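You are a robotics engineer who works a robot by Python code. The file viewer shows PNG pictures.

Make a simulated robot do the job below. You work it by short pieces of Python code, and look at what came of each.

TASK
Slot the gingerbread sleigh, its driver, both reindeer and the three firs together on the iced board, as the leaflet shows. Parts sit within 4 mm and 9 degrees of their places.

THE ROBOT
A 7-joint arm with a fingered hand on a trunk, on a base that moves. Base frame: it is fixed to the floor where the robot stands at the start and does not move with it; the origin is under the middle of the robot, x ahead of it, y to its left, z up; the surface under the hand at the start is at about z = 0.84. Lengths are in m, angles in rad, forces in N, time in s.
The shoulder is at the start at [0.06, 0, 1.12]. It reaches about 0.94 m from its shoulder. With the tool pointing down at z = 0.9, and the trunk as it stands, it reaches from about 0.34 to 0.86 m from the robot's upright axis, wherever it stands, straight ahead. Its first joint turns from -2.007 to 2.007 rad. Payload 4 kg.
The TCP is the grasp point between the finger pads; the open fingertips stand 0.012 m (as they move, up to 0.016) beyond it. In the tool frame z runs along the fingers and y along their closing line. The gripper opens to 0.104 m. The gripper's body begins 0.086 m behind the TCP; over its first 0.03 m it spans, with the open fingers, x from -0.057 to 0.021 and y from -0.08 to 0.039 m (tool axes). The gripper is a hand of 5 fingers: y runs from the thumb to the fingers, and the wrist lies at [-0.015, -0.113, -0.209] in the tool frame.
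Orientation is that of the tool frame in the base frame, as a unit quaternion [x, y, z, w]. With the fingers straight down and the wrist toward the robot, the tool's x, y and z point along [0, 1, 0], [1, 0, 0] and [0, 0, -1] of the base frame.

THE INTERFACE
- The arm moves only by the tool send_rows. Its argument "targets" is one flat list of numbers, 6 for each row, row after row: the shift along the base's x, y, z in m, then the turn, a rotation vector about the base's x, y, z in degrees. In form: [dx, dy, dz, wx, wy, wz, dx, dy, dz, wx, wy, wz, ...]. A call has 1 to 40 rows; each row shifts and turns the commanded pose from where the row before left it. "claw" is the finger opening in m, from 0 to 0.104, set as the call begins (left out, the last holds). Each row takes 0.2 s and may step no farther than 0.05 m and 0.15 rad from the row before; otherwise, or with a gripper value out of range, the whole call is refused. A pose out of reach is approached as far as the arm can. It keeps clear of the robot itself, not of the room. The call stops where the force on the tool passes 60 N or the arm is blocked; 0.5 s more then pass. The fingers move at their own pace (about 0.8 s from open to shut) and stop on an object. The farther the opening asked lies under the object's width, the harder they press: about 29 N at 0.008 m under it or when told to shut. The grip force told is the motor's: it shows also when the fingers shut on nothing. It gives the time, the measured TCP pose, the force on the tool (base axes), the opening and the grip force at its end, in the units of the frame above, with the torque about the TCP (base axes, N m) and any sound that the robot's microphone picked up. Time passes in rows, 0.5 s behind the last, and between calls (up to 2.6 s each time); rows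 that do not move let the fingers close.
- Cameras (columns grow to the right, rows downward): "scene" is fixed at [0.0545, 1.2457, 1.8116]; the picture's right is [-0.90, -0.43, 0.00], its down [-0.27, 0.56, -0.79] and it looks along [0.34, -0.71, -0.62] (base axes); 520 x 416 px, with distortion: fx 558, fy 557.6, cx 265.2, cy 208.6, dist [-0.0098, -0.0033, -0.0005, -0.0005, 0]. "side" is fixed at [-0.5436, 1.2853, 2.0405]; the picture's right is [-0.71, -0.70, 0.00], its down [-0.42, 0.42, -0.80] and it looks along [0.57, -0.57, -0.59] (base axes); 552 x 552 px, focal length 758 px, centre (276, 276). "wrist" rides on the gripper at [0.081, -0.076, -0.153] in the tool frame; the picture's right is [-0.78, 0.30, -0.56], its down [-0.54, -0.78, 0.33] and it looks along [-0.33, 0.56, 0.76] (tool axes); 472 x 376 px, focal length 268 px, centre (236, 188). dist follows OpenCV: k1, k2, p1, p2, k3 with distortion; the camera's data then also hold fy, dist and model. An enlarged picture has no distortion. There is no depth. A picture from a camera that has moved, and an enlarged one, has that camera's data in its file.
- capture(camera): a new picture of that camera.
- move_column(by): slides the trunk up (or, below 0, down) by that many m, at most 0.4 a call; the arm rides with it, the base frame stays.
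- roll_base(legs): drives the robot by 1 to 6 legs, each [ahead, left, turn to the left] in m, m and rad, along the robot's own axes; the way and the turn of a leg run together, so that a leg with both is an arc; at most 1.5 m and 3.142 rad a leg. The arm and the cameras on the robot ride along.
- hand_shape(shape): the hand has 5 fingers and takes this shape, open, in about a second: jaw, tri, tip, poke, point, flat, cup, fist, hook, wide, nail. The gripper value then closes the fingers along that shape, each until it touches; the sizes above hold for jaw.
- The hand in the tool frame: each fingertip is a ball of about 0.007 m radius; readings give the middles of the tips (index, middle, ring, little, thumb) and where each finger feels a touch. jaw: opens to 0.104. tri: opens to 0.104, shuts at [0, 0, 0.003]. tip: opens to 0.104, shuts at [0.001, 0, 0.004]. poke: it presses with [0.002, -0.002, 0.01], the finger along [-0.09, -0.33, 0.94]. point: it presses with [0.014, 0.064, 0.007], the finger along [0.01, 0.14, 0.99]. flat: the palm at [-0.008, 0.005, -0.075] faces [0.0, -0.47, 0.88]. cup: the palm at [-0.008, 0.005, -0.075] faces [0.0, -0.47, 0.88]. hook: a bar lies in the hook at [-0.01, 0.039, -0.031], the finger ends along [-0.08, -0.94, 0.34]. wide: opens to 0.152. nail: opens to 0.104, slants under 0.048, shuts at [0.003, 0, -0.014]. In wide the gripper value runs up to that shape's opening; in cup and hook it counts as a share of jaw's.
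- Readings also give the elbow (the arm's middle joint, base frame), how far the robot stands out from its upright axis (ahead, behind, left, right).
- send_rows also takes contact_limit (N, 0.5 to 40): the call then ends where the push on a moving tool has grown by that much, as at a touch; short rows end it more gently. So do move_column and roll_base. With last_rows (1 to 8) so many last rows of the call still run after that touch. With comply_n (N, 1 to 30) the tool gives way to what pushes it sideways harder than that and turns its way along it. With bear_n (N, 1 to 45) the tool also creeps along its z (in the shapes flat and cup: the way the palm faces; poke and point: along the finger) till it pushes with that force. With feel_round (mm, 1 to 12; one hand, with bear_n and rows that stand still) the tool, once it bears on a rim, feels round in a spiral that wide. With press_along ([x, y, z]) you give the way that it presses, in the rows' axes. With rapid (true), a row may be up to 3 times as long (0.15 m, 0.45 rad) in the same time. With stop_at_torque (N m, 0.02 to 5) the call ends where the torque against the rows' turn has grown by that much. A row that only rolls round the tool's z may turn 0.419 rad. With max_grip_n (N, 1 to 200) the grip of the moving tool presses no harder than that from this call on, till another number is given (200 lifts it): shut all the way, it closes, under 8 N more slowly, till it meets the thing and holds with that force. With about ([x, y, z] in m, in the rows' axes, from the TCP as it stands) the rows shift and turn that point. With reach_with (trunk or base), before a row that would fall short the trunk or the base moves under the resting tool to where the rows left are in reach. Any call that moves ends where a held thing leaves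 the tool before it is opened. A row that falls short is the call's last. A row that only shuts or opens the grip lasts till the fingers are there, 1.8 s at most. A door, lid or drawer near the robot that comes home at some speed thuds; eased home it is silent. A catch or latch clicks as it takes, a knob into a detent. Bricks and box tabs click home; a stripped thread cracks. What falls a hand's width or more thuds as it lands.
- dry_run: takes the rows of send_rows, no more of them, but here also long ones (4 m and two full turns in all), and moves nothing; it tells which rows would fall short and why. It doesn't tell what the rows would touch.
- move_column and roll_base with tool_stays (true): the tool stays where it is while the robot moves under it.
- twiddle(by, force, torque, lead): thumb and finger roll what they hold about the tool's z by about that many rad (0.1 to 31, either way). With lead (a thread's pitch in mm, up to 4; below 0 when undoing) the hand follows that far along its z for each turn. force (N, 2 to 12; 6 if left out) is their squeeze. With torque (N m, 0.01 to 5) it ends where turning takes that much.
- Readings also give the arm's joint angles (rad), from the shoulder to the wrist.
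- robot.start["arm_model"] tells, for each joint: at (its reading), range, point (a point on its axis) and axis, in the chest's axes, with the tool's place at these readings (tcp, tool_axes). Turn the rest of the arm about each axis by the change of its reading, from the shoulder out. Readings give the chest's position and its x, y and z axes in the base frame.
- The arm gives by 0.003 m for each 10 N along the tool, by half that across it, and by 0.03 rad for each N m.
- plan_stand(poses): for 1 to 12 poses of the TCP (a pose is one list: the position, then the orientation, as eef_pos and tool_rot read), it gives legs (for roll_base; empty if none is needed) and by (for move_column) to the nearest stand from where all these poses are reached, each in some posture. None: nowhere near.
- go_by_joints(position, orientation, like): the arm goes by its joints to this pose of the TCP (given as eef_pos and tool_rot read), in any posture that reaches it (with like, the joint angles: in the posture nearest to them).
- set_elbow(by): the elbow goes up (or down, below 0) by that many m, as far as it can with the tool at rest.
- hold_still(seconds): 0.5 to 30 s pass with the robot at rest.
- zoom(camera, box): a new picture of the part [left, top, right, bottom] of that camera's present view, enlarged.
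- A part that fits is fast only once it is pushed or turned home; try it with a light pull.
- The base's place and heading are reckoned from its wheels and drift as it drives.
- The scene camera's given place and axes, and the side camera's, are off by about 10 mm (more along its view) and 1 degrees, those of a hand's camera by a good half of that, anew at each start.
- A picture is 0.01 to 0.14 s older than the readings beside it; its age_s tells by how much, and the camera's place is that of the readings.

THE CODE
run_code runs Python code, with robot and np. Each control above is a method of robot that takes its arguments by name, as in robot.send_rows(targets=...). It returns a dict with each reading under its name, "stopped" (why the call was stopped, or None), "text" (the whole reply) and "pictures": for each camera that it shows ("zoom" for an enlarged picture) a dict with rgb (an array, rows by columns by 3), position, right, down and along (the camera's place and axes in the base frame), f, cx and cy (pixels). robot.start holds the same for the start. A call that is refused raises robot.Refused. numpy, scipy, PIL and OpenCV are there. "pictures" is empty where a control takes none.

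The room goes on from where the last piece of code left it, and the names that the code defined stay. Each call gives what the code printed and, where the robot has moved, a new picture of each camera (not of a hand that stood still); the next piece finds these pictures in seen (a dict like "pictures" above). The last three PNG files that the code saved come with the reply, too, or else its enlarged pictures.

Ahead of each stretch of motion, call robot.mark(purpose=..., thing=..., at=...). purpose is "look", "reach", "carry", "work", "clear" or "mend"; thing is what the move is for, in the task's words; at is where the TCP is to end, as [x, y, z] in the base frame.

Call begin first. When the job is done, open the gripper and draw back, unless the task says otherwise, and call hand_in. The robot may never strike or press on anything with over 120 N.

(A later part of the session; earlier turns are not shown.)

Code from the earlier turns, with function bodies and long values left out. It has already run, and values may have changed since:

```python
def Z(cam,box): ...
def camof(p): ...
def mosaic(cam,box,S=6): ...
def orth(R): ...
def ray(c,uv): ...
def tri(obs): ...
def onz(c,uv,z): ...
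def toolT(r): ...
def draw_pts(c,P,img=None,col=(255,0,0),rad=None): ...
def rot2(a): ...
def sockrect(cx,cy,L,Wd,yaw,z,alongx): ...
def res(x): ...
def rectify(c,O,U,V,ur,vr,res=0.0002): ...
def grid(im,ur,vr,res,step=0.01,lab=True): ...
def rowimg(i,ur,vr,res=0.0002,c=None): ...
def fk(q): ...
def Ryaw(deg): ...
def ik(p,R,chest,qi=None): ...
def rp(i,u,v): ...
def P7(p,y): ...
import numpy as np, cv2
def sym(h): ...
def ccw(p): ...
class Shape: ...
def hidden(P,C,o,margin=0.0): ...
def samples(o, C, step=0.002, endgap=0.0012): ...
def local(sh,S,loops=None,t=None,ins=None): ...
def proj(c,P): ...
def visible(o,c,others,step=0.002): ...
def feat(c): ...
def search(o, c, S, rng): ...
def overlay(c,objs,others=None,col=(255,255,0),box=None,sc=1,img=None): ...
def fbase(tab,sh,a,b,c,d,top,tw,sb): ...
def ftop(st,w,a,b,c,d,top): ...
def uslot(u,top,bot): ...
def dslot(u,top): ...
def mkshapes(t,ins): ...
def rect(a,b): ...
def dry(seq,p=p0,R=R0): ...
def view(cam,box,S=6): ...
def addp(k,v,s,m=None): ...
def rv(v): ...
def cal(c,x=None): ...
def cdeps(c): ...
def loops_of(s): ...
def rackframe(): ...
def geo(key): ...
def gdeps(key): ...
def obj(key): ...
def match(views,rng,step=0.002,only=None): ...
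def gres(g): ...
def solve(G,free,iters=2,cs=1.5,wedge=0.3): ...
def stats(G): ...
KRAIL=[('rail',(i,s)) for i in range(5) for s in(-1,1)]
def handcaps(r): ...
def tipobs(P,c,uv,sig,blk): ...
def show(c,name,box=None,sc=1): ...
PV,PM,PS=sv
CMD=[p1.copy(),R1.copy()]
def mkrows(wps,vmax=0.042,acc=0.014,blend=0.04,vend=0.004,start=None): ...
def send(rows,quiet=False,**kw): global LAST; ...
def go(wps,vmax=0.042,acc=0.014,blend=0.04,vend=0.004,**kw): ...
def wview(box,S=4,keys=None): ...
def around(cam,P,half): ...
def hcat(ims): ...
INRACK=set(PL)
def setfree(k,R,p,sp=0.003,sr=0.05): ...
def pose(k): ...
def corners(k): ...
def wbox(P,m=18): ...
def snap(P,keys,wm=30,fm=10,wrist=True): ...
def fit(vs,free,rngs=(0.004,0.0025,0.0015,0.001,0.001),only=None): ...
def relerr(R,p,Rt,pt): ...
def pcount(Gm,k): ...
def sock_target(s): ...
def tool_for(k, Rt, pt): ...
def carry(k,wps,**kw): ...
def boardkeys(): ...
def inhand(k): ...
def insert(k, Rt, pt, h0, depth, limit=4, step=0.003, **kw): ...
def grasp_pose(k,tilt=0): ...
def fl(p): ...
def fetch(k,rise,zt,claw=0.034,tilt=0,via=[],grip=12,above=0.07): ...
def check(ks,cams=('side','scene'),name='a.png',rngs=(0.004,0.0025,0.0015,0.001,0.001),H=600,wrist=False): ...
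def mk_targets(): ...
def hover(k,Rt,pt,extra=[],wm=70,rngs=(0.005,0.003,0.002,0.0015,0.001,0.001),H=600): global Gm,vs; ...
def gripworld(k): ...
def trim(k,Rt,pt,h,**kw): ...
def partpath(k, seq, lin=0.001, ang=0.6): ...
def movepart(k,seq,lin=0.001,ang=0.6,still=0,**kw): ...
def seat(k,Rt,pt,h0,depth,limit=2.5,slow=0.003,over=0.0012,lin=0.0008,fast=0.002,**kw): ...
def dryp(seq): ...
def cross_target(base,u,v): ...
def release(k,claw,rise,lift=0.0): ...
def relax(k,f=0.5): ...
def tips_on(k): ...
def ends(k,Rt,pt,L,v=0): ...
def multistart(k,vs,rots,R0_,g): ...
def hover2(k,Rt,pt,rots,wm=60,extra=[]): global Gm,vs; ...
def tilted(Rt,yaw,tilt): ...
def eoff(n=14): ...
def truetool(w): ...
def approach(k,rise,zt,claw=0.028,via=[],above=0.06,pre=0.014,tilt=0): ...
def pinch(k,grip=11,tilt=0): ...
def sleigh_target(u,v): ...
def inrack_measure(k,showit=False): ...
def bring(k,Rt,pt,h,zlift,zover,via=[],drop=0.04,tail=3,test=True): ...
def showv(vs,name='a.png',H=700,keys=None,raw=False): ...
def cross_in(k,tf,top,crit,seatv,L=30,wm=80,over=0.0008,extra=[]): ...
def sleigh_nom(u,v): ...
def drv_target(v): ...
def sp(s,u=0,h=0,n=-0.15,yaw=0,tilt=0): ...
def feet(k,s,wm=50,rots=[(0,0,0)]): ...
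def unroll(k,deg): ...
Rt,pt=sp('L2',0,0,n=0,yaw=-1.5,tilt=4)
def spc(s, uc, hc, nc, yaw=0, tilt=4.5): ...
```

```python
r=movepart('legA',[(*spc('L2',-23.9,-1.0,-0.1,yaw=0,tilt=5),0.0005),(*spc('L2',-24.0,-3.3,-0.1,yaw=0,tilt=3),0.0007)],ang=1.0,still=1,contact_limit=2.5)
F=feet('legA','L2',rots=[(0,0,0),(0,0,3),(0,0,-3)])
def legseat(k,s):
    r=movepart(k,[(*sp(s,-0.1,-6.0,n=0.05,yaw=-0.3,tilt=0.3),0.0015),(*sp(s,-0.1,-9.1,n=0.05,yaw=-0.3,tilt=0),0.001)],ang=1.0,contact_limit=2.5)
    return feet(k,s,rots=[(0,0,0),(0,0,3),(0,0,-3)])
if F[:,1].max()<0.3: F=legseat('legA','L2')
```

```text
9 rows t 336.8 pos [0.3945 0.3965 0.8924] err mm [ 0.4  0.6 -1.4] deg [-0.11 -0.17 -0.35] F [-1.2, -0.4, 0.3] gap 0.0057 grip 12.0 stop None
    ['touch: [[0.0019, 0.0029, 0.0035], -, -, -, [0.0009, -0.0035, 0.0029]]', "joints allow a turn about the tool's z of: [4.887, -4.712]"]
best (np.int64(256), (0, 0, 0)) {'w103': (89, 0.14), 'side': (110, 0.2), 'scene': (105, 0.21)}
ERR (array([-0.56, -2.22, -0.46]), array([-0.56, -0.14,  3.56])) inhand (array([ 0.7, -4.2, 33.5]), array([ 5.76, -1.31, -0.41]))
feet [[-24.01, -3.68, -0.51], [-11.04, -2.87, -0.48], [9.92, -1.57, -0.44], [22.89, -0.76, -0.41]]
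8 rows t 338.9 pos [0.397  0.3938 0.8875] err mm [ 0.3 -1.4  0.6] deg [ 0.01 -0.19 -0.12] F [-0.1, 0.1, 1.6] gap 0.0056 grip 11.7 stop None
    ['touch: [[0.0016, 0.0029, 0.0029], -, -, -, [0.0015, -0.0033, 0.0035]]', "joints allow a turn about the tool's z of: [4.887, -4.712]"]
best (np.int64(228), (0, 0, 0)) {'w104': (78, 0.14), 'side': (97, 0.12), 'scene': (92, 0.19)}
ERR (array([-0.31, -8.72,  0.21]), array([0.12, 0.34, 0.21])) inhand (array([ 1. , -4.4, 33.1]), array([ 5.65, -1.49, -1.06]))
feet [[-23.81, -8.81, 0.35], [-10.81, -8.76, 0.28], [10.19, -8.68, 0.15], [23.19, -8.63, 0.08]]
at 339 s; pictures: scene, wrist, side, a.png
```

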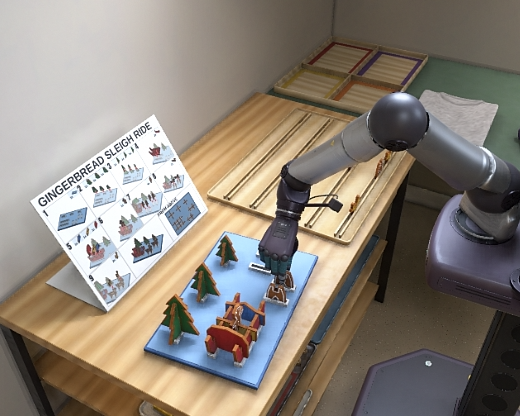

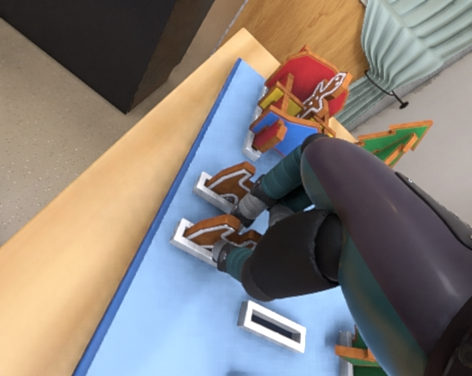

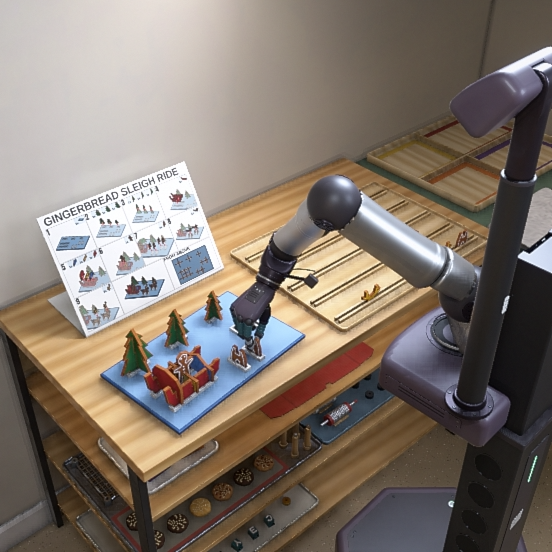

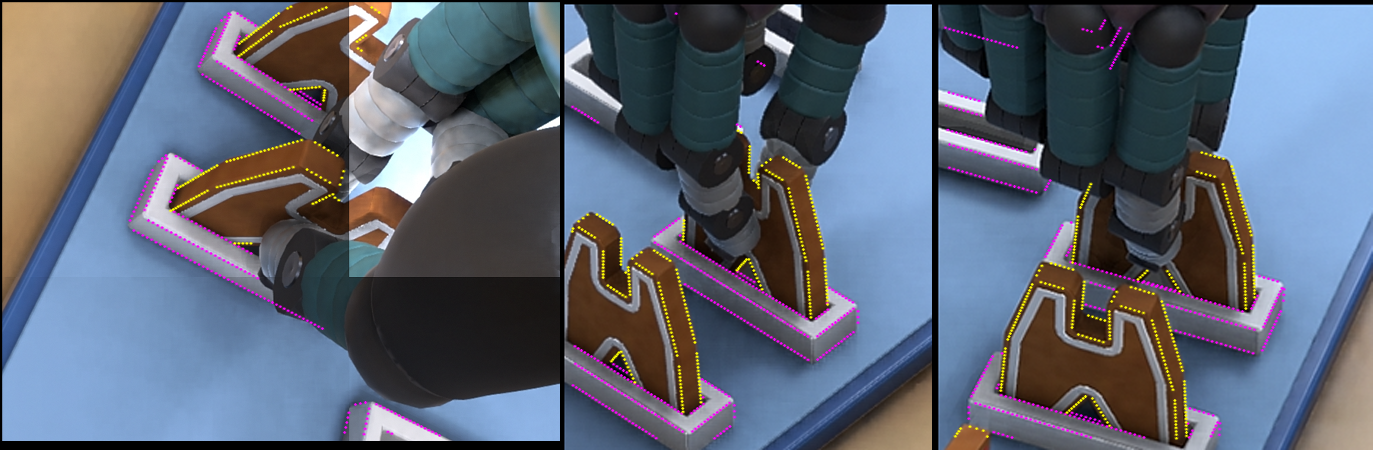

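```python
for k in ['ft3','ft2']:
    C=corners(k);print(k,np.round(C[np.argsort(C[:,0])[:8]][:,[0,2]],3).tolist(),C[:,2].max())
release('legA',0.022,0.045)
approach('legC',0.04,0.955,claw=0.026)
check(['legB','legA'])
```

```text
ft3 [[0.527, 0.865], [0.533, 0.891], [0.541, 0.892], [0.541, 0.913], [0.547, 0.914], [0.551, 0.865], [0.552, 0.866], [0.552, 0.893]] 0.9393505562070696
ft2 [[0.512, 0.864], [0.521, 0.897], [0.53, 0.925], [0.53, 0.897], [0.537, 0.925], [0.545, 0.864], [0.545, 0.9], [0.546, 0.865]] 0.9550303324939834
1 rows t 340.4 pos [0.397  0.3939 0.8872] err mm [ 0.3 -1.3  0.3] deg [ 0.01 -0.19 -0.12] F [-0.1, -0.5, 0.2] gap 0.0231 grip 0.1 stop None
    ['mean force: [-0.07, 0.04, 0.46]', "joints allow a turn about the tool's z of: [4.887, -4.712]"]
20 rows t 345.3 pos [ 0.3212 -0.1643  0.8926] err mm [-0.3 -2.6 -0.4] deg [ 0.39 -0.3  -0.09] F [0.6, 0.3, 0.6] gap 0.0255 grip 0.0 stop None
    ["joints allow a turn about the tool's z of: [4.363, -5.236]"]
legB {'side': (139, 0.2), 'scene': (139, 0.25)} (array([ 0.37, -0.24,  0.25]), array([-0.36, -0.46,  0.3 ]))
legA {'side': (139, 0.18), 'scene': (138, 0.19)} (array([-0.25, -0.48,  0.35]), array([-0.35, -0.05,  0.11]))
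at 345 s; pictures: scene, wrist, side, a.png
```

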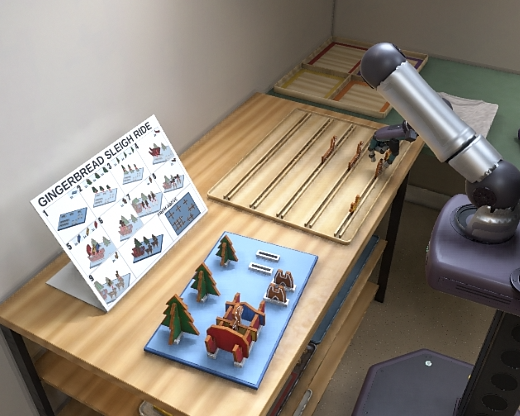

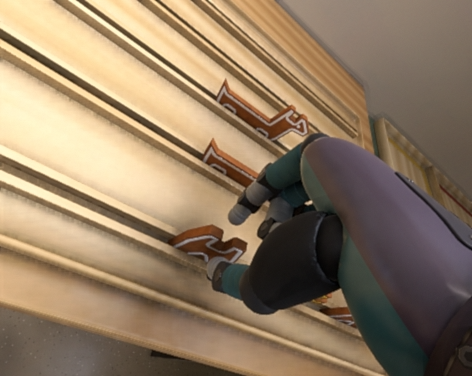

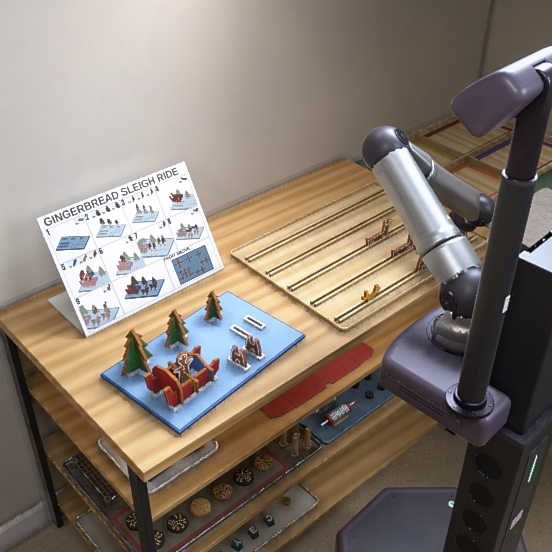

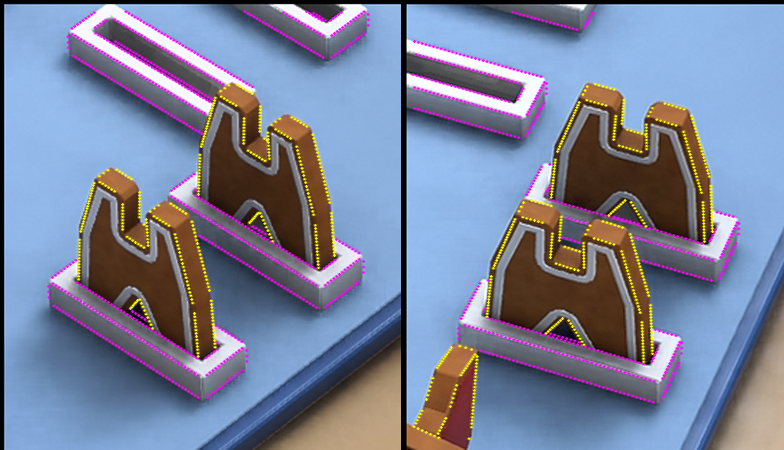

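```python
pinch('legC',11.5)
inrack_measure('legC',True);tips_on('legC')
```

```text
to go [  0.6   2.4 -14. ] by reading [  0.4   2.4 -14.6] {'w105': (156, 0.13)}
3 rows t 346.4 pos [ 0.3223 -0.159   0.8773] err mm [ 0.2  0.2 -1.7] deg [ 0.39 -0.3  -0.09] F [0.0, -0.5, -0.3] gap 0.0255 grip 0.0 stop None
    ["joints allow a turn about the tool's z of: [4.363, -5.236]"]
1 rows t 348.2 pos [ 0.3224 -0.1595  0.8771] err mm [ 0.3 -0.3 -1.9] deg [ 0.4  -0.14 -0.09] F [-2.9, 0.0, 0.8] gap 0.0027 grip 11.8 stop None
    ['mean force: [-1.02, -0.1, 0.25]', 'touch: [[0.0015, 0.0045, 0.0029], -, -, -, [0.0003, -0.003, 0.0045]]', "joints allow a turn about the tool's z of: [4.363, -5.236]"]
at rack {'w106': (41, 0.1), 'side': (40, 0.3), 'scene': (26, 0.31)} (array([-0.24,  2.51, -0.84]), array([2.26, 1.37, 6.29])) (array([-1.7, -3.4, 32.2]), array([ 2.52, -6.14, -5.94]))
tips in part frame [[  0.7  27.2 -11.5]
 [  0.6  27.9   5. ]] [0.002, 0.009, 0.0038] [0.0004, -0.0074, 0.0023] ['touch: [[0.0015, 0.0045, 0.0029], -, -, -, [0.0003, -0.003, 0.0045]]']
touch [[ 0.8 27.9 -6.9]
 [ 1.  25.9  0.6]]
at 348 s; pictures: scene, wrist, side, b.png
```

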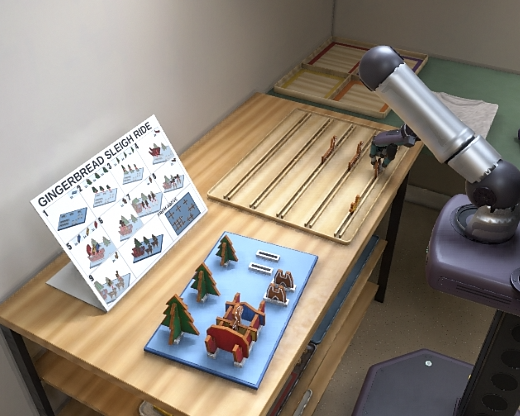

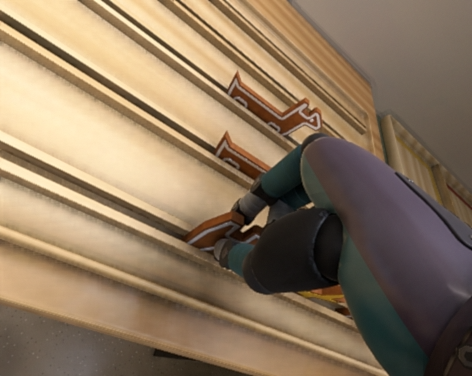

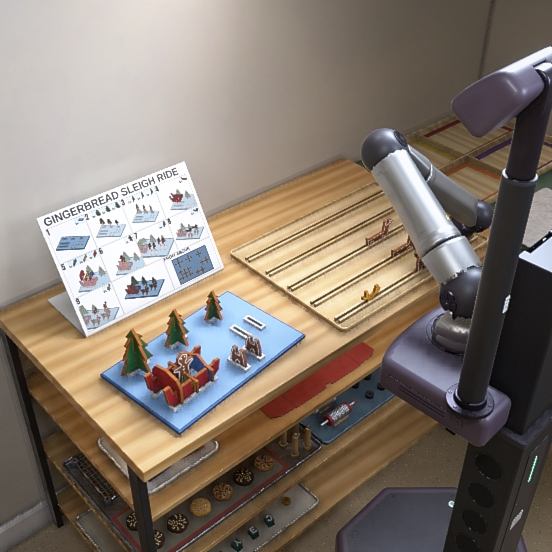

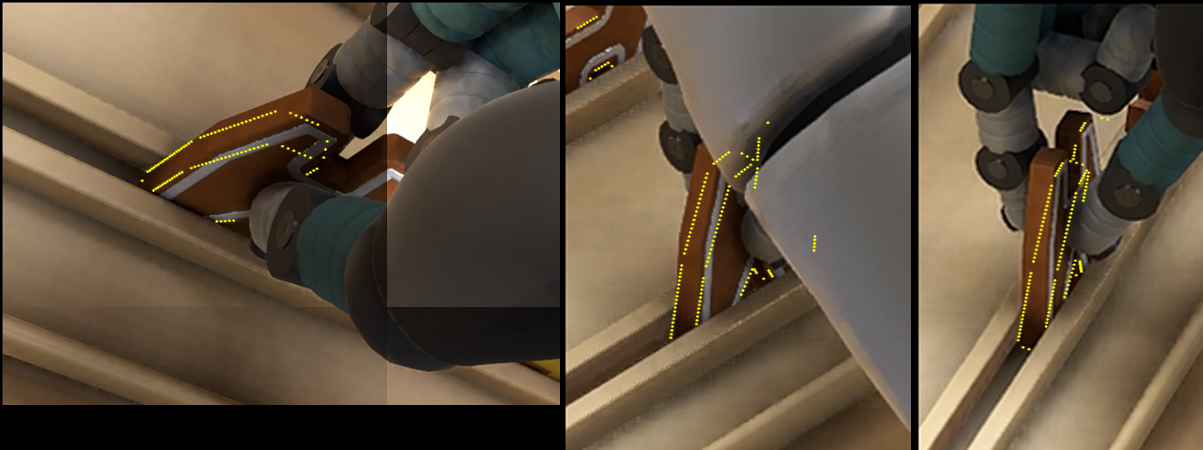

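```python
def rackfit(k,leans=(-3,-6,0)):
    o=obj(('rack',k));setfree(k,o['R'],o['p']);vs=snap(corners(k),KRAIL+[('rack',j) for j in INRACK]+[('free',k)],wm=40);best=None
    for a in leans:
        setfree(k,o['R']@rv([np.radians(a),0,0]),o['p'])
        for c in vs:
            if 'id' in c: PV[c['id']][:]=0
        Gm,sd=fit(vs,[k],(0.0025,0.0015,0.001,0.001));sc=sum((np.abs(gres(g_))<1.5).sum() for g_ in Gm if g_['key']==('free',k))
        if best is None or sc>best[0]: best=(sc,a,pose(k),pcount(Gm,k))
    setfree(k,*best[2]);print(best[0],best[1],best[3],relerr(*pose(k),o['R'],o['p']),inhand(k));showv(vs,'b.png',450)
rackfit('legC')
e,a=relerr(*pose('legC'),obj(('rack','legC'))['R'],obj(('rack','legC'))['p'])
assert abs(a[2])<3 and abs(a[1])<3
relax('legC',0.8)
Rt,pt=sp('L3',0,0,n=0,yaw=0,tilt=5)
bring('legC',Rt,pt,0.006,0.07,0.04,drop=0.025)
F=feet('legC','L3',rots=[(0,0,0),(0,5,0),(0,-5,0),(4,0,0),(-4,0,0)])
```

```text
221 -6 {'w107': (79, 0.13), 'side': (74, 0.13), 'scene': (104, 0.09)} (array([-0.3 ,  0.74,  1.01]), array([-8.64, -0.08, -0.18])) (array([-1.8, -5.4, 33.8]), array([13.67, -0.15, -4.21]))
22 rows t 353.7 pos [0.4637 0.3627 0.9004] err mm [ 0.7 -1.8 -1.4] deg [-0.08  0.1  -0.28] F [0.1, -0.5, 0.1] gap 0.0021 grip 12.2 stop None
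    ['touch: [[0.0015, 0.005, 0.0029], -, -, -, [0.0005, -0.0022, 0.0043]]', "joints allow a turn about the tool's z of: [4.712, -4.712]"]
best (np.int64(275), (0, 0, 0)) {'w108': (92, 0.14), 'side': (114, 0.16), 'scene': (118, 0.2)}
ERR (array([-0.84,  5.58,  0.95]), array([1.83, 1.69, 4.85])) inhand (array([-0.3, -3.4, 33.9]), array([ 4.87,  0.43, -5.87]))
feet [[-24.25, 3.59, 1.61], [-11.3, 4.69, 1.25], [9.62, 6.48, 0.66], [22.57, 7.58, 0.29]]
at 354 s; pictures: scene, wrist, side, b.png, a.png
```

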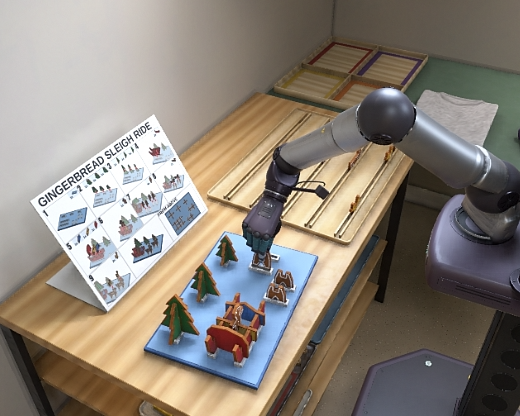

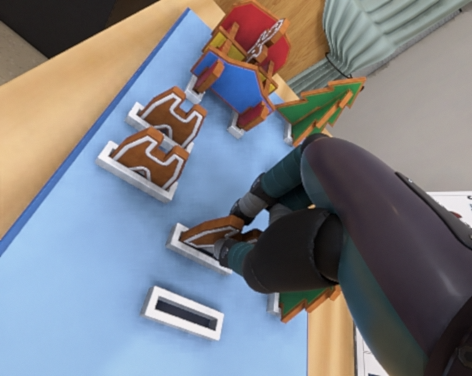

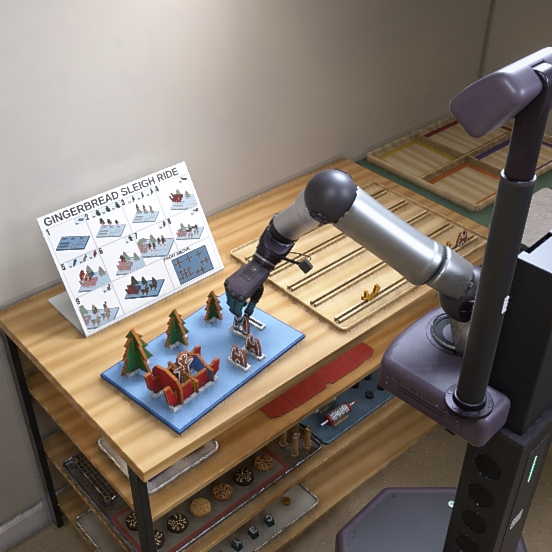

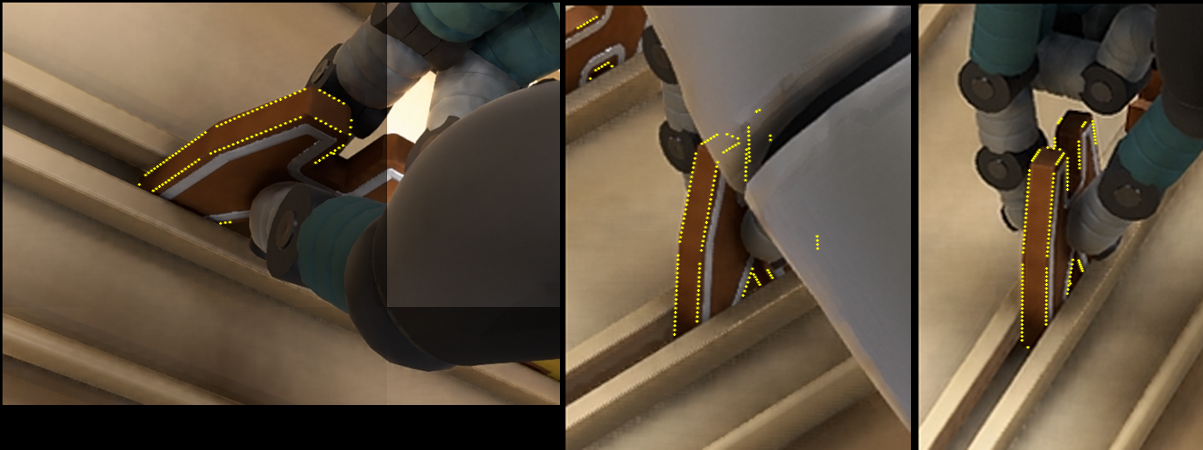

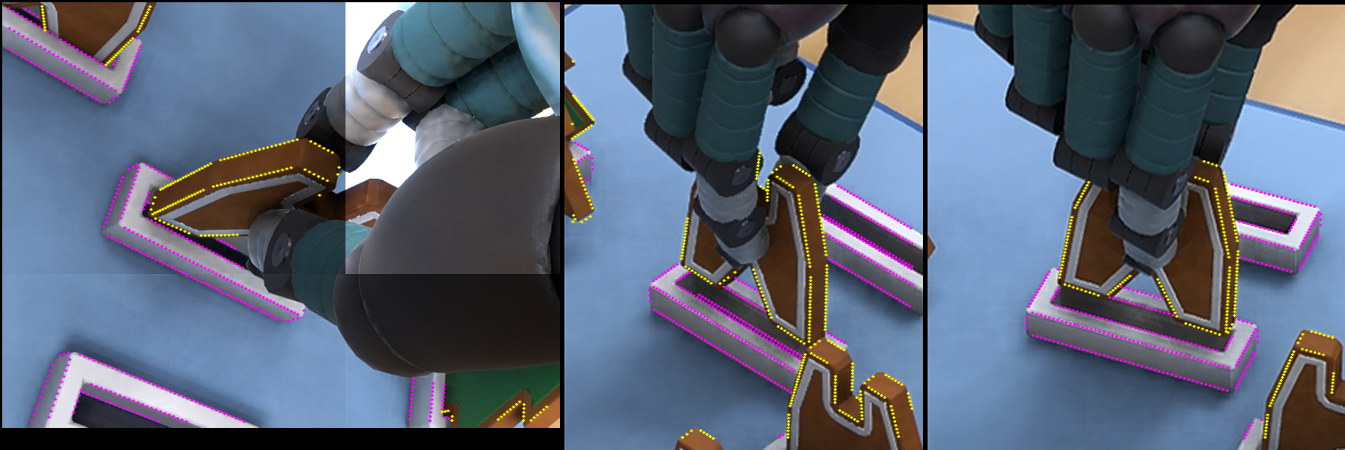

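```python
r=movepart('legC',[(*spc('L3',-23.2,2.1,0.25,yaw=0,tilt=5.2),0.0006),(*spc('L3',-23.2,0.9,-0.3,yaw=0,tilt=5.2),0.0004),(*spc('L3',-23.6,-0.9,-0.15,yaw=0,tilt=5),0.0007)],ang=1.0,still=1,contact_limit=2.5)
F=feet('legC','L3',rots=[(0,0,0),(0,3,0),(0,0,-3)])
```

```text
12 rows t 356.3 pos [0.4641 0.3656 0.8967] err mm [ 0.7 -1.2 -0.6] deg [ 0.23 -0.12  0.02] F [0.5, 0.9, 0.2] gap 0.0017 grip 11.5 stop None
    ['touch: [[0.0025, 0.0043, 0.0041], -, -, -, [0.002, -0.0014, 0.0037]]', "joints allow a turn about the tool's z of: [4.712, -4.712]"]
best (np.int64(266), (0, 0, 0)) {'w109': (85, 0.11), 'side': (108, 0.15), 'scene': (114, 0.18)}
ERR (array([-3.12,  1.31, -0.52]), array([ 1.36, -4.55,  0.31])) inhand (array([ 2.6, -3.3, 33.4]), array([ 3.96,  4.96, -1.05]))
feet [[-26.54, 1.21, -2.39], [-13.58, 1.27, -1.36], [7.35, 1.36, 0.31], [20.31, 1.42, 1.34]]
at 356 s; pictures: scene, wrist, side, a.png
```

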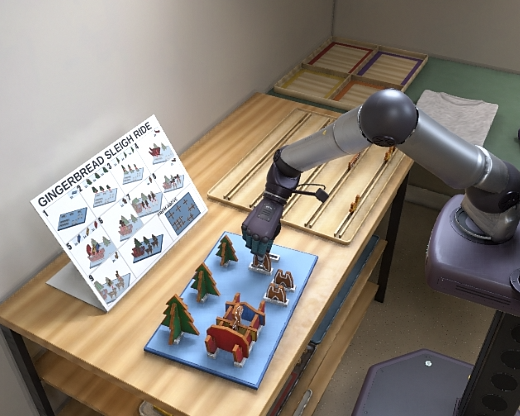

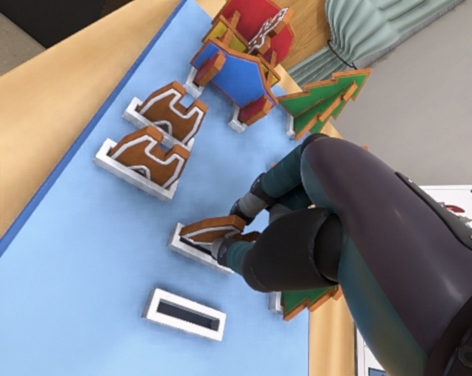

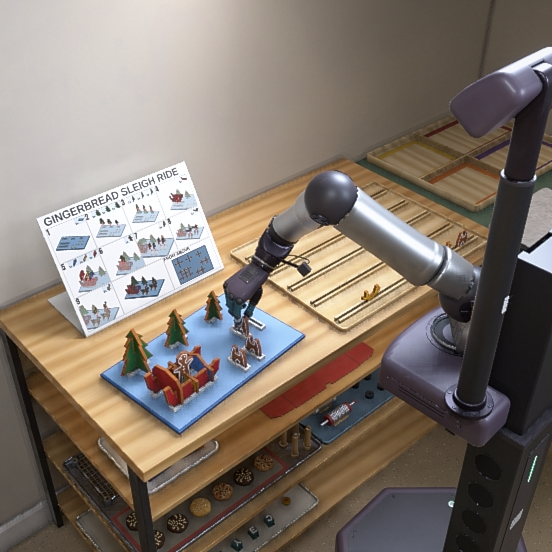

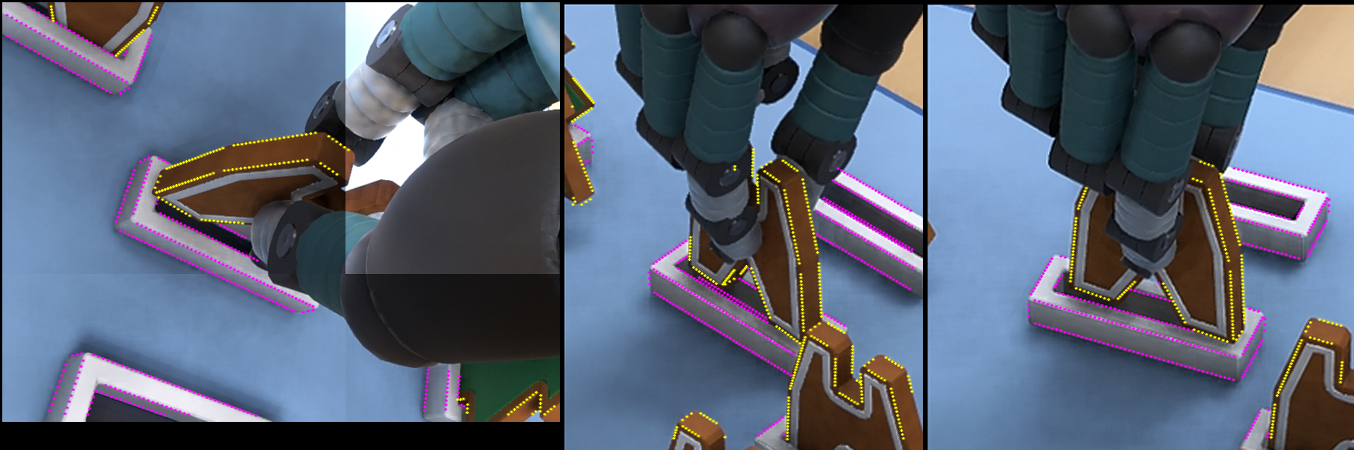

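```python
unroll('legC',3.3)
robot.mark(purpose='mend',thing='reindeer legs',at=fl(CMD[0]-[0,0,0.01]))
r=movepart('legC',[(*spc('L3',-24.5,1.7,-1.8,yaw=-3.6,tilt=4.2),0.0008),(*spc('L3',-23.3,2.3,0.0,yaw=0,tilt=5),0.0007)],ang=1.3,still=1)
F=feet('legC','L3',rots=[(0,0,0),(0,3,0),(0,0,-3),(0,-3,0)])
```

```text
7 rows t 357.8 pos [0.465  0.3661 0.8987] err mm [ 1.  -1.  -1.5] deg [ 0.22  0.38 -0.49] F [-0.8, 0.1, 0.6] gap 0.001 grip 11.9 stop None
    ['touch: [[0.0014, 0.0043, 0.0042], -, -, -, [0.0023, -0.0023, 0.0039]]', "joints allow a turn about the tool's z of: [4.887, -4.712]"]
best (np.int64(271), (0, -3, 0)) {'w110': (92, 0.14), 'side': (111, 0.16), 'scene': (109, 0.17)}
ERR (array([ 0.57,  4.37, -0.77]), array([0.27, 2.05, 5.13])) inhand (array([ 0.4, -2.5, 33.6]), array([ 3.53,  1.61, -3.2 ]))
feet [[-22.82, 2.27, 0.07], [-9.88, 3.43, -0.4], [11.02, 5.31, -1.14], [23.96, 6.48, -1.6]]
at 358 s; pictures: scene, wrist, side, a.png
```

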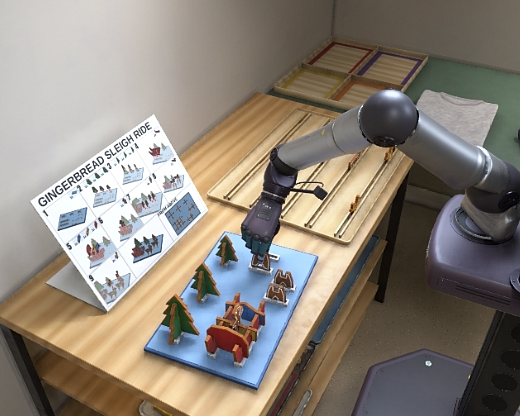

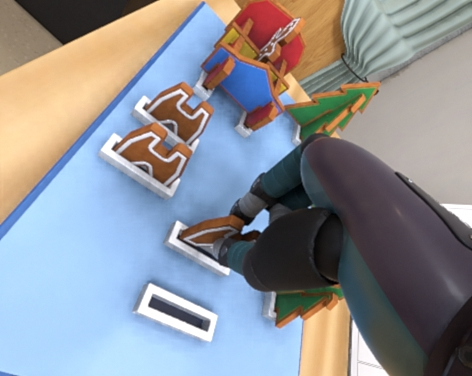

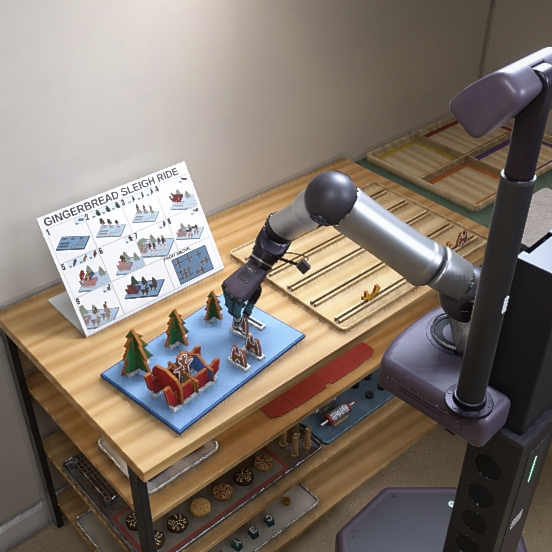

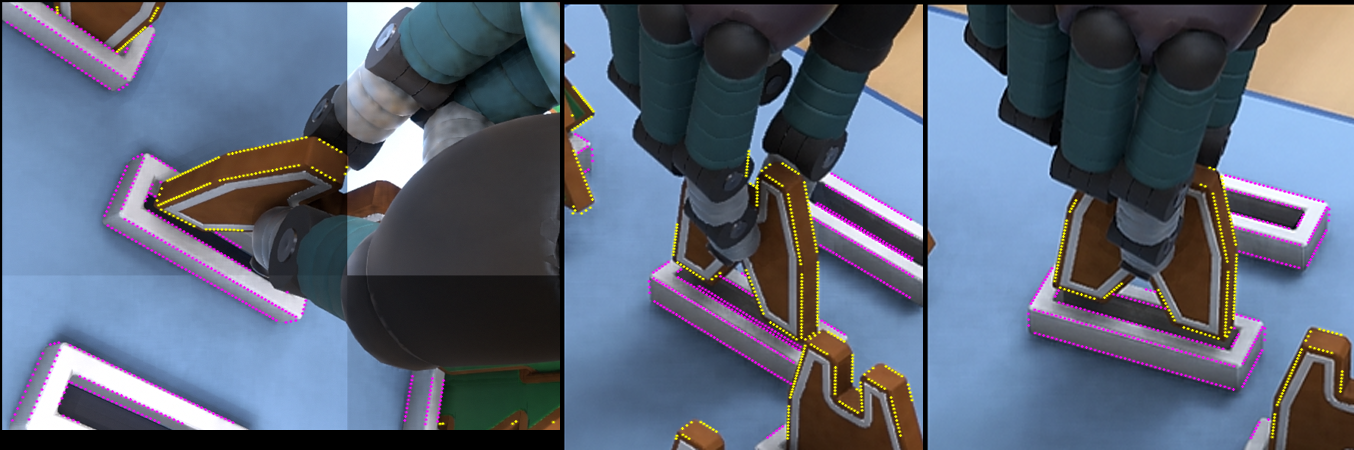

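```python
r=movepart('legC',[(*spc('L3',-22.9,0.1,0.07,yaw=2.0,tilt=5.1),0.0008),(*spc('L3',-23.6,-0.9,0.0,yaw=0.4,tilt=5),0.0006)],ang=0.9,still=1,contact_limit=2.5)
F=feet('legC','L3',rots=[(0,0,0),(0,3,0),(0,0,-3)])
```

```text
7 rows t 359.4 pos [0.4638 0.365  0.8969] err mm [ 0.4 -1.7 -0.1] deg [ 0.14  0.18 -0.11] F [0.0, 0.2, 0.4] gap 0.001 grip 11.8 stop None
    ['touch: [[0.0023, 0.0051, 0.0039], -, -, -, [0.0021, -0.0027, 0.0039]]', "joints allow a turn about the tool's z of: [4.712, -4.712]"]
best (np.int64(261), (0, 0, 0)) {'w111': (88, 0.15), 'side': (109, 0.18), 'scene': (108, 0.17)}
ERR (array([0.3 , 1.71, 0.3 ]), array([0.5 , 0.38, 5.63])) inhand (array([-0.2, -2.9, 33.1]), array([ 3.04,  0.98, -3.17]))
feet [[-23.09, -0.6, 0.45], [-10.15, 0.68, 0.37], [10.75, 2.74, 0.24], [23.68, 4.02, 0.16]]
at 359 s; pictures: scene, wrist, side, a.png
```

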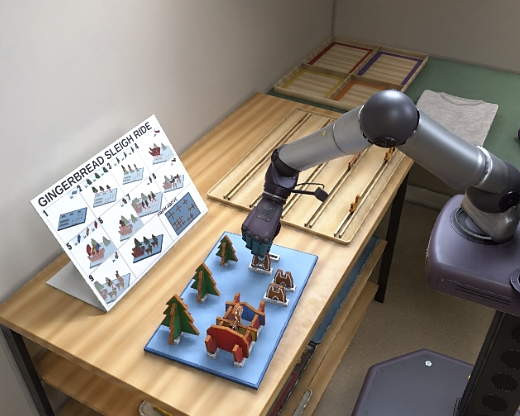

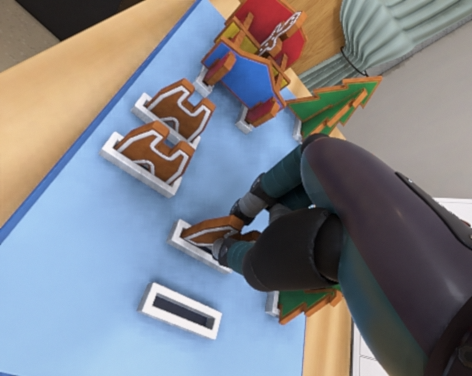

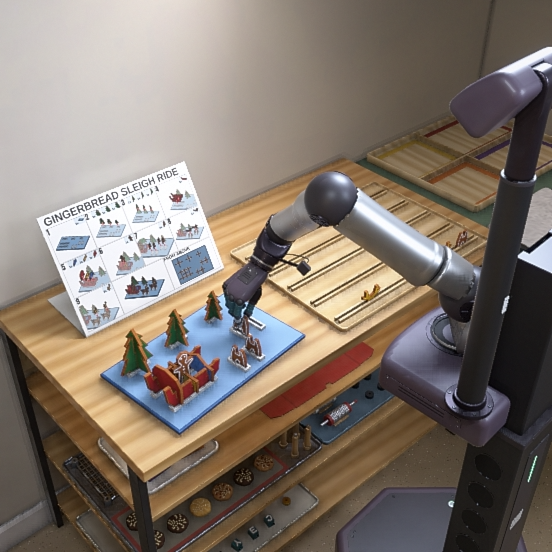

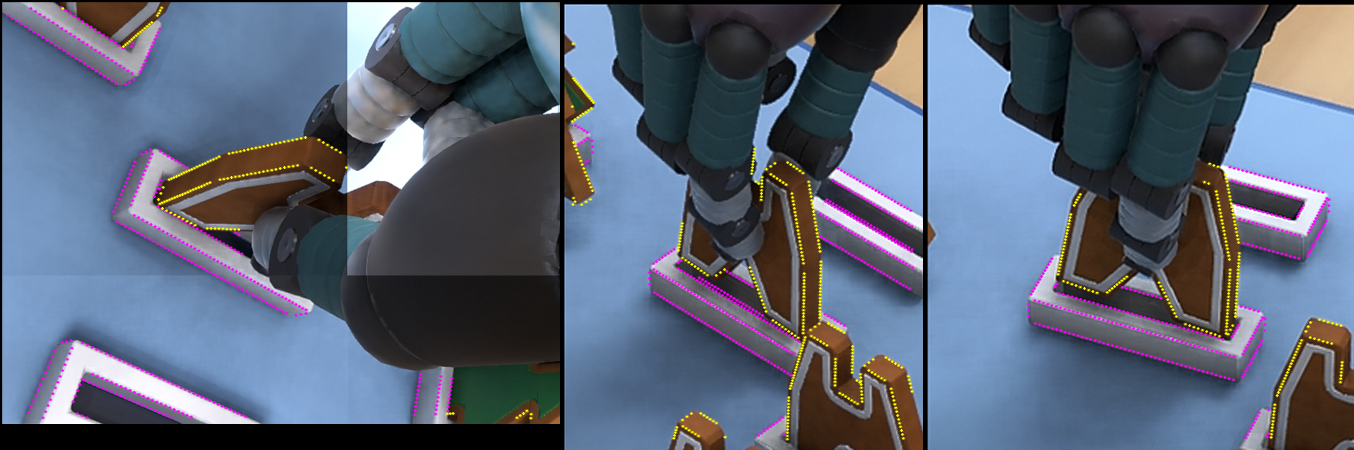

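```python
robot.mark(purpose='carry',thing='reindeer legs',at=fl(CMD[0]-[0,0,0.010]))
r=movepart('legC',[(*spc('L3',-23.8,-1.6,0.15,yaw=0.2,tilt=5.3),0.0007),(*spc('L3',-23.9,-3.4,0.1,yaw=0.2,tilt=3.2),0.0007)],ang=1.0,still=1,contact_limit=2.5)
F=feet('legC','L3',rots=[(0,0,0),(0,0,3),(0,0,-3)])
if F[:,1].max()<0.3: F=legseat('legC','L3')
```

```text
7 rows t 361.2 pos [0.4625 0.3663 0.8946] err mm [-1.5 -1.   1.3] deg [ 0.31 -0.49 -0.12] F [-0.4, -0.3, 0.8] gap 0.001 grip 11.3 stop stopped in row 6: the force on the tool changed by as much as was asked; the commanded pose now lies on the row's line, as far along as the tool got
    ['touch: [[0.0026, 0.0049, 0.0048], -, -, -, [0.0022, -0.0025, 0.0041]]', "joints allow a turn about the tool's z of: [4.712, -4.712]", "stopped in row 6: the force on the tool changed by as much as was asked; the commanded pose now lies on the row's line, as far along as the tool got"]
best (np.int64(255), (0, 0, 0)) {'w112': (83, 0.13), 'side': (105, 0.18), 'scene': (107, 0.16)}
ERR (array([-0.11,  0.62, -0.69]), array([-0.15,  0.75,  5.69])) inhand (array([-1.8, -1.3, 31.9]), array([ 3.39, -0.98, -3.92]))
feet [[-23.5, -1.71, -0.38], [-10.56, -0.43, -0.55], [10.33, 1.66, -0.83], [23.27, 2.94, -1.0]]
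at 361 s; pictures: scene, wrist, side, a.png
```

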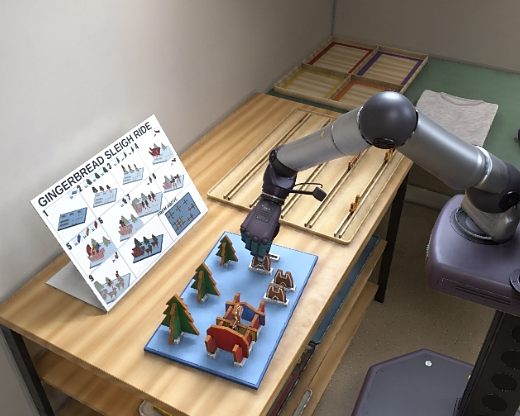

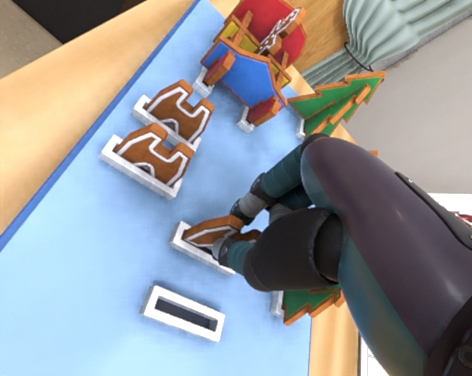

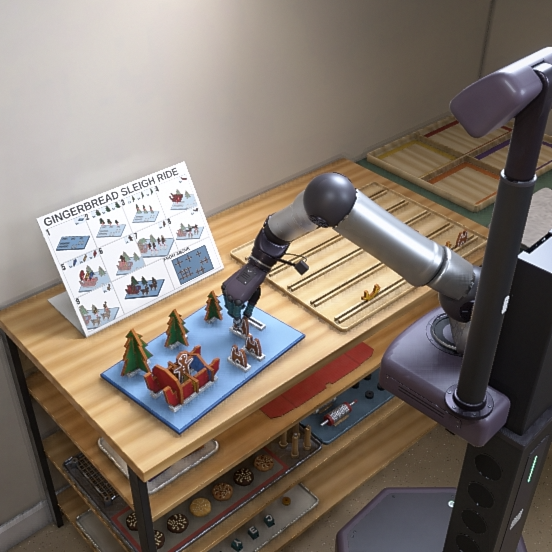

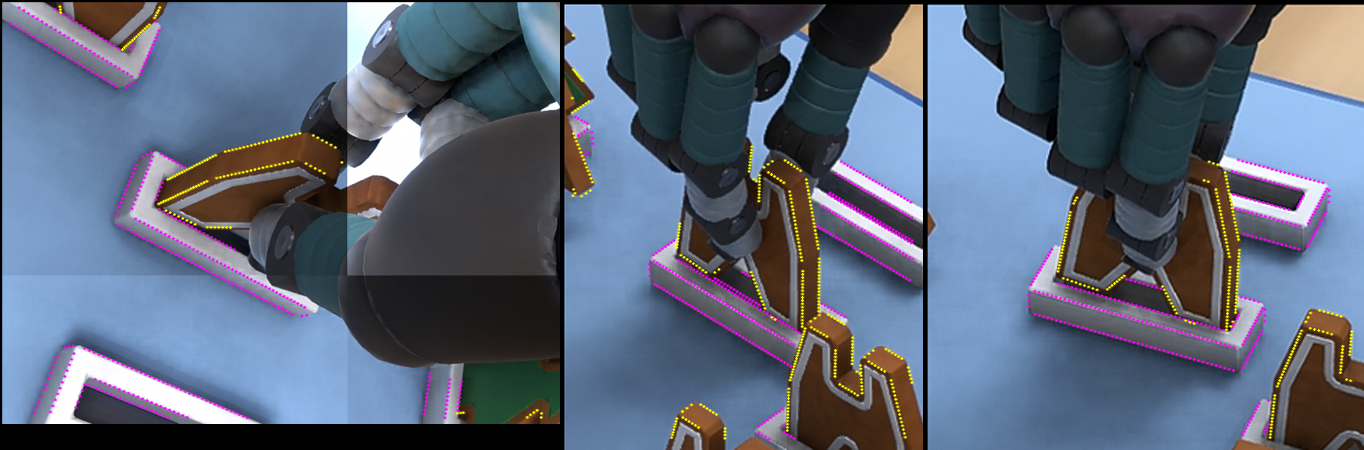

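```python
unroll('legC',-1.0)
r=movepart('legC',[(*spc('L3',-23.9,-0.9,0.15,yaw=-0.1,tilt=4.9),0.0004),(*spc('L3',-23.9,-1.7,0.35,yaw=-0.1,tilt=4.4),0.0004),(*spc('L3',-23.9,-3.2,0.2,yaw=0.0,tilt=3.2),0.0007)],ang=1.0,still=1,contact_limit=2.5)
F=feet('legC','L3',rots=[(0,0,0),(0,0,3),(0,0,-3)])
if F[:,1].max()<0.3: F=legseat('legC','L3')
```

```text
10 rows t 363.4 pos [0.4643 0.3656 0.8914] err mm [ 0.7  0.2 -0.8] deg [0.04 0.13 0.11] F [-0.1, -0.9, 0.6] gap 0.002 grip 11.2 stop None
    ['touch: [[0.0021, 0.0043, 0.0045], -, -, -, [0.0025, -0.0025, 0.0027]]', "joints allow a turn about the tool's z of: [4.712, -4.712]"]
best (np.int64(271), (0, 0, 3)) {'w113': (87, 0.13), 'side': (102, 0.19), 'scene': (112, 0.16)}
ERR (array([-0.52, -2.01,  0.49]), array([-0.38,  0.05,  4.38])) inhand (array([-1.2, -1.6, 32. ]), array([ 3.77, -1.17, -3.99]))
feet [[-23.95, -3.8, 0.52], [-10.99, -2.81, 0.5], [9.95, -1.21, 0.48], [22.91, -0.22, 0.46]]
9 rows t 365.9 pos [0.4663 0.366  0.8856] err mm [-0.1  0.2  0.3] deg [ 0.05  0.34 -0.08] F [0.0, 0.5, 1.8] gap 0.0021 grip 11.7 stop None
    ['touch: [[0.0027, 0.0059, 0.0038], -, -, -, [0.0018, -0.0019, 0.0027]]', "joints allow a turn about the tool's z of: [4.538, -4.712]"]
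best (np.int64(206), (0, 0, 0)) {'w114': (65, 0.13), 'side': (83, 0.1), 'scene': (81, 0.16)}
ERR (array([-0.17, -8.78, -0.26]), array([ 0.2 , -0.32,  0.05])) inhand (array([-1.1, -1.3, 31.7]), array([ 3.57, -1.21, -3.98]))
feet [[-23.67, -8.8, -0.39], [-10.67, -8.79, -0.32], [10.33, -8.78, -0.2], [23.33, -8.77, -0.13]]
at 366 s; pictures: scene, wrist, side, a.png
```

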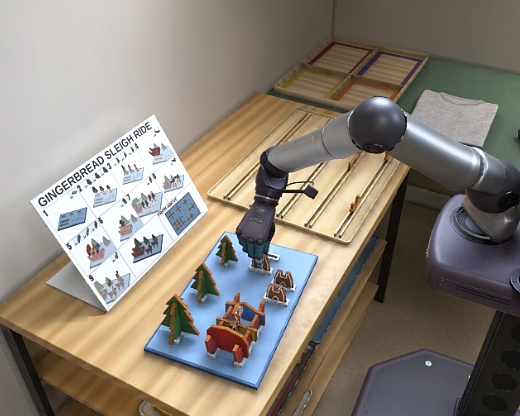

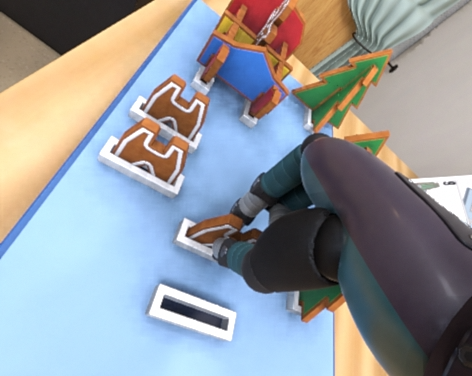

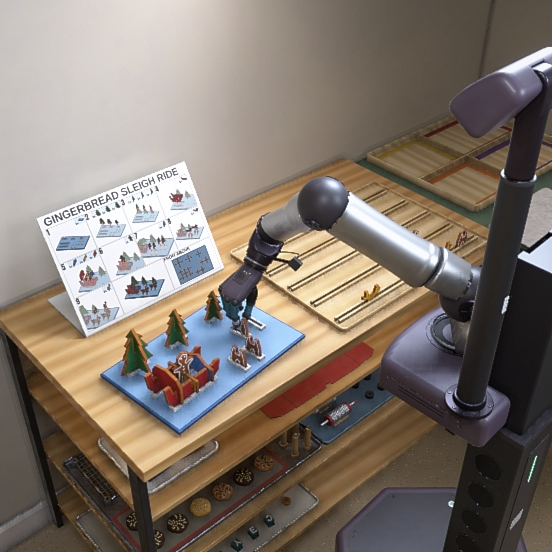

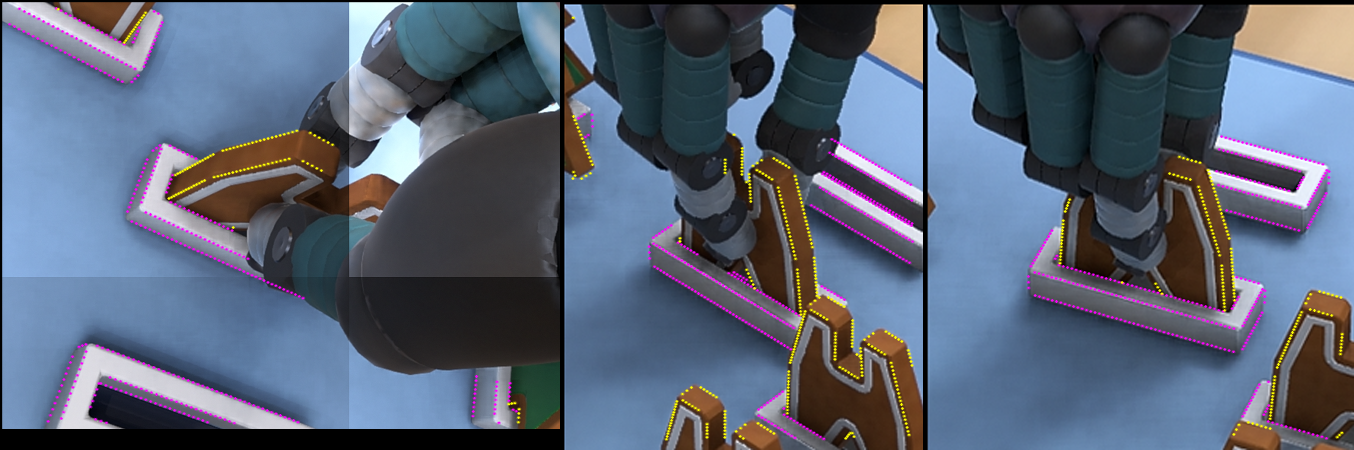

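```python
_gp0=grasp_pose
def grasp_pose(k,tilt=0):
    p,R=_gp0(k,tilt);return p+np.array([-0.0018,0,0.0005]),R
gp,gR=grasp_pose('legD');print(dryp([(CMD[0]+[0,0,0.06],CMD[1]),(gp+[0,0,0.08],gR),(gp,gR)]))
release('legC',0.022,0.045)
approach('legD',0.04,0.96,claw=0.026)
check(['legC'])
```

```text
every row is in reach
fingertips at the last pose, as now bent (base frame): [[0.319, -0.332, 0.875], [0.3, -0.34, 0.937], [0.295, -0.356, 0.942], [0.293, -0.368, 0.948], [0.303, -0.329, 0.875]]
1 rows t 367.3 pos [0.4678 0.3646 0.885 ] err mm [ 1.4 -1.2 -0.3] deg [-0.07  0.46 -0.07] F [0.2, 0.9, 0.3] gap 0.0215 grip 0.1 stop None
    ['mean force: [0.07, 0.1, 0.63]', "joints allow a turn about the tool's z of: [4.538, -4.712]"]
24 rows t 373.5 pos [ 0.3105 -0.3316  0.8924] err mm [ 2.1 -0.2 -0.3] deg [-0.17 -0.02  0.04] F [-0.1, -0.9, 0.3] gap 0.0248 grip 0.0 stop None
    ["joints allow a turn about the tool's z of: [1.396, -5.061]"]
legC {'side': (136, 0.2), 'scene': (138, 0.23)} (array([ 0.02, -0.29,  0.11]), array([-0.52, -1.2 ,  0.33]))
at 373 s; pictures: scene, wrist, side, a.png
```

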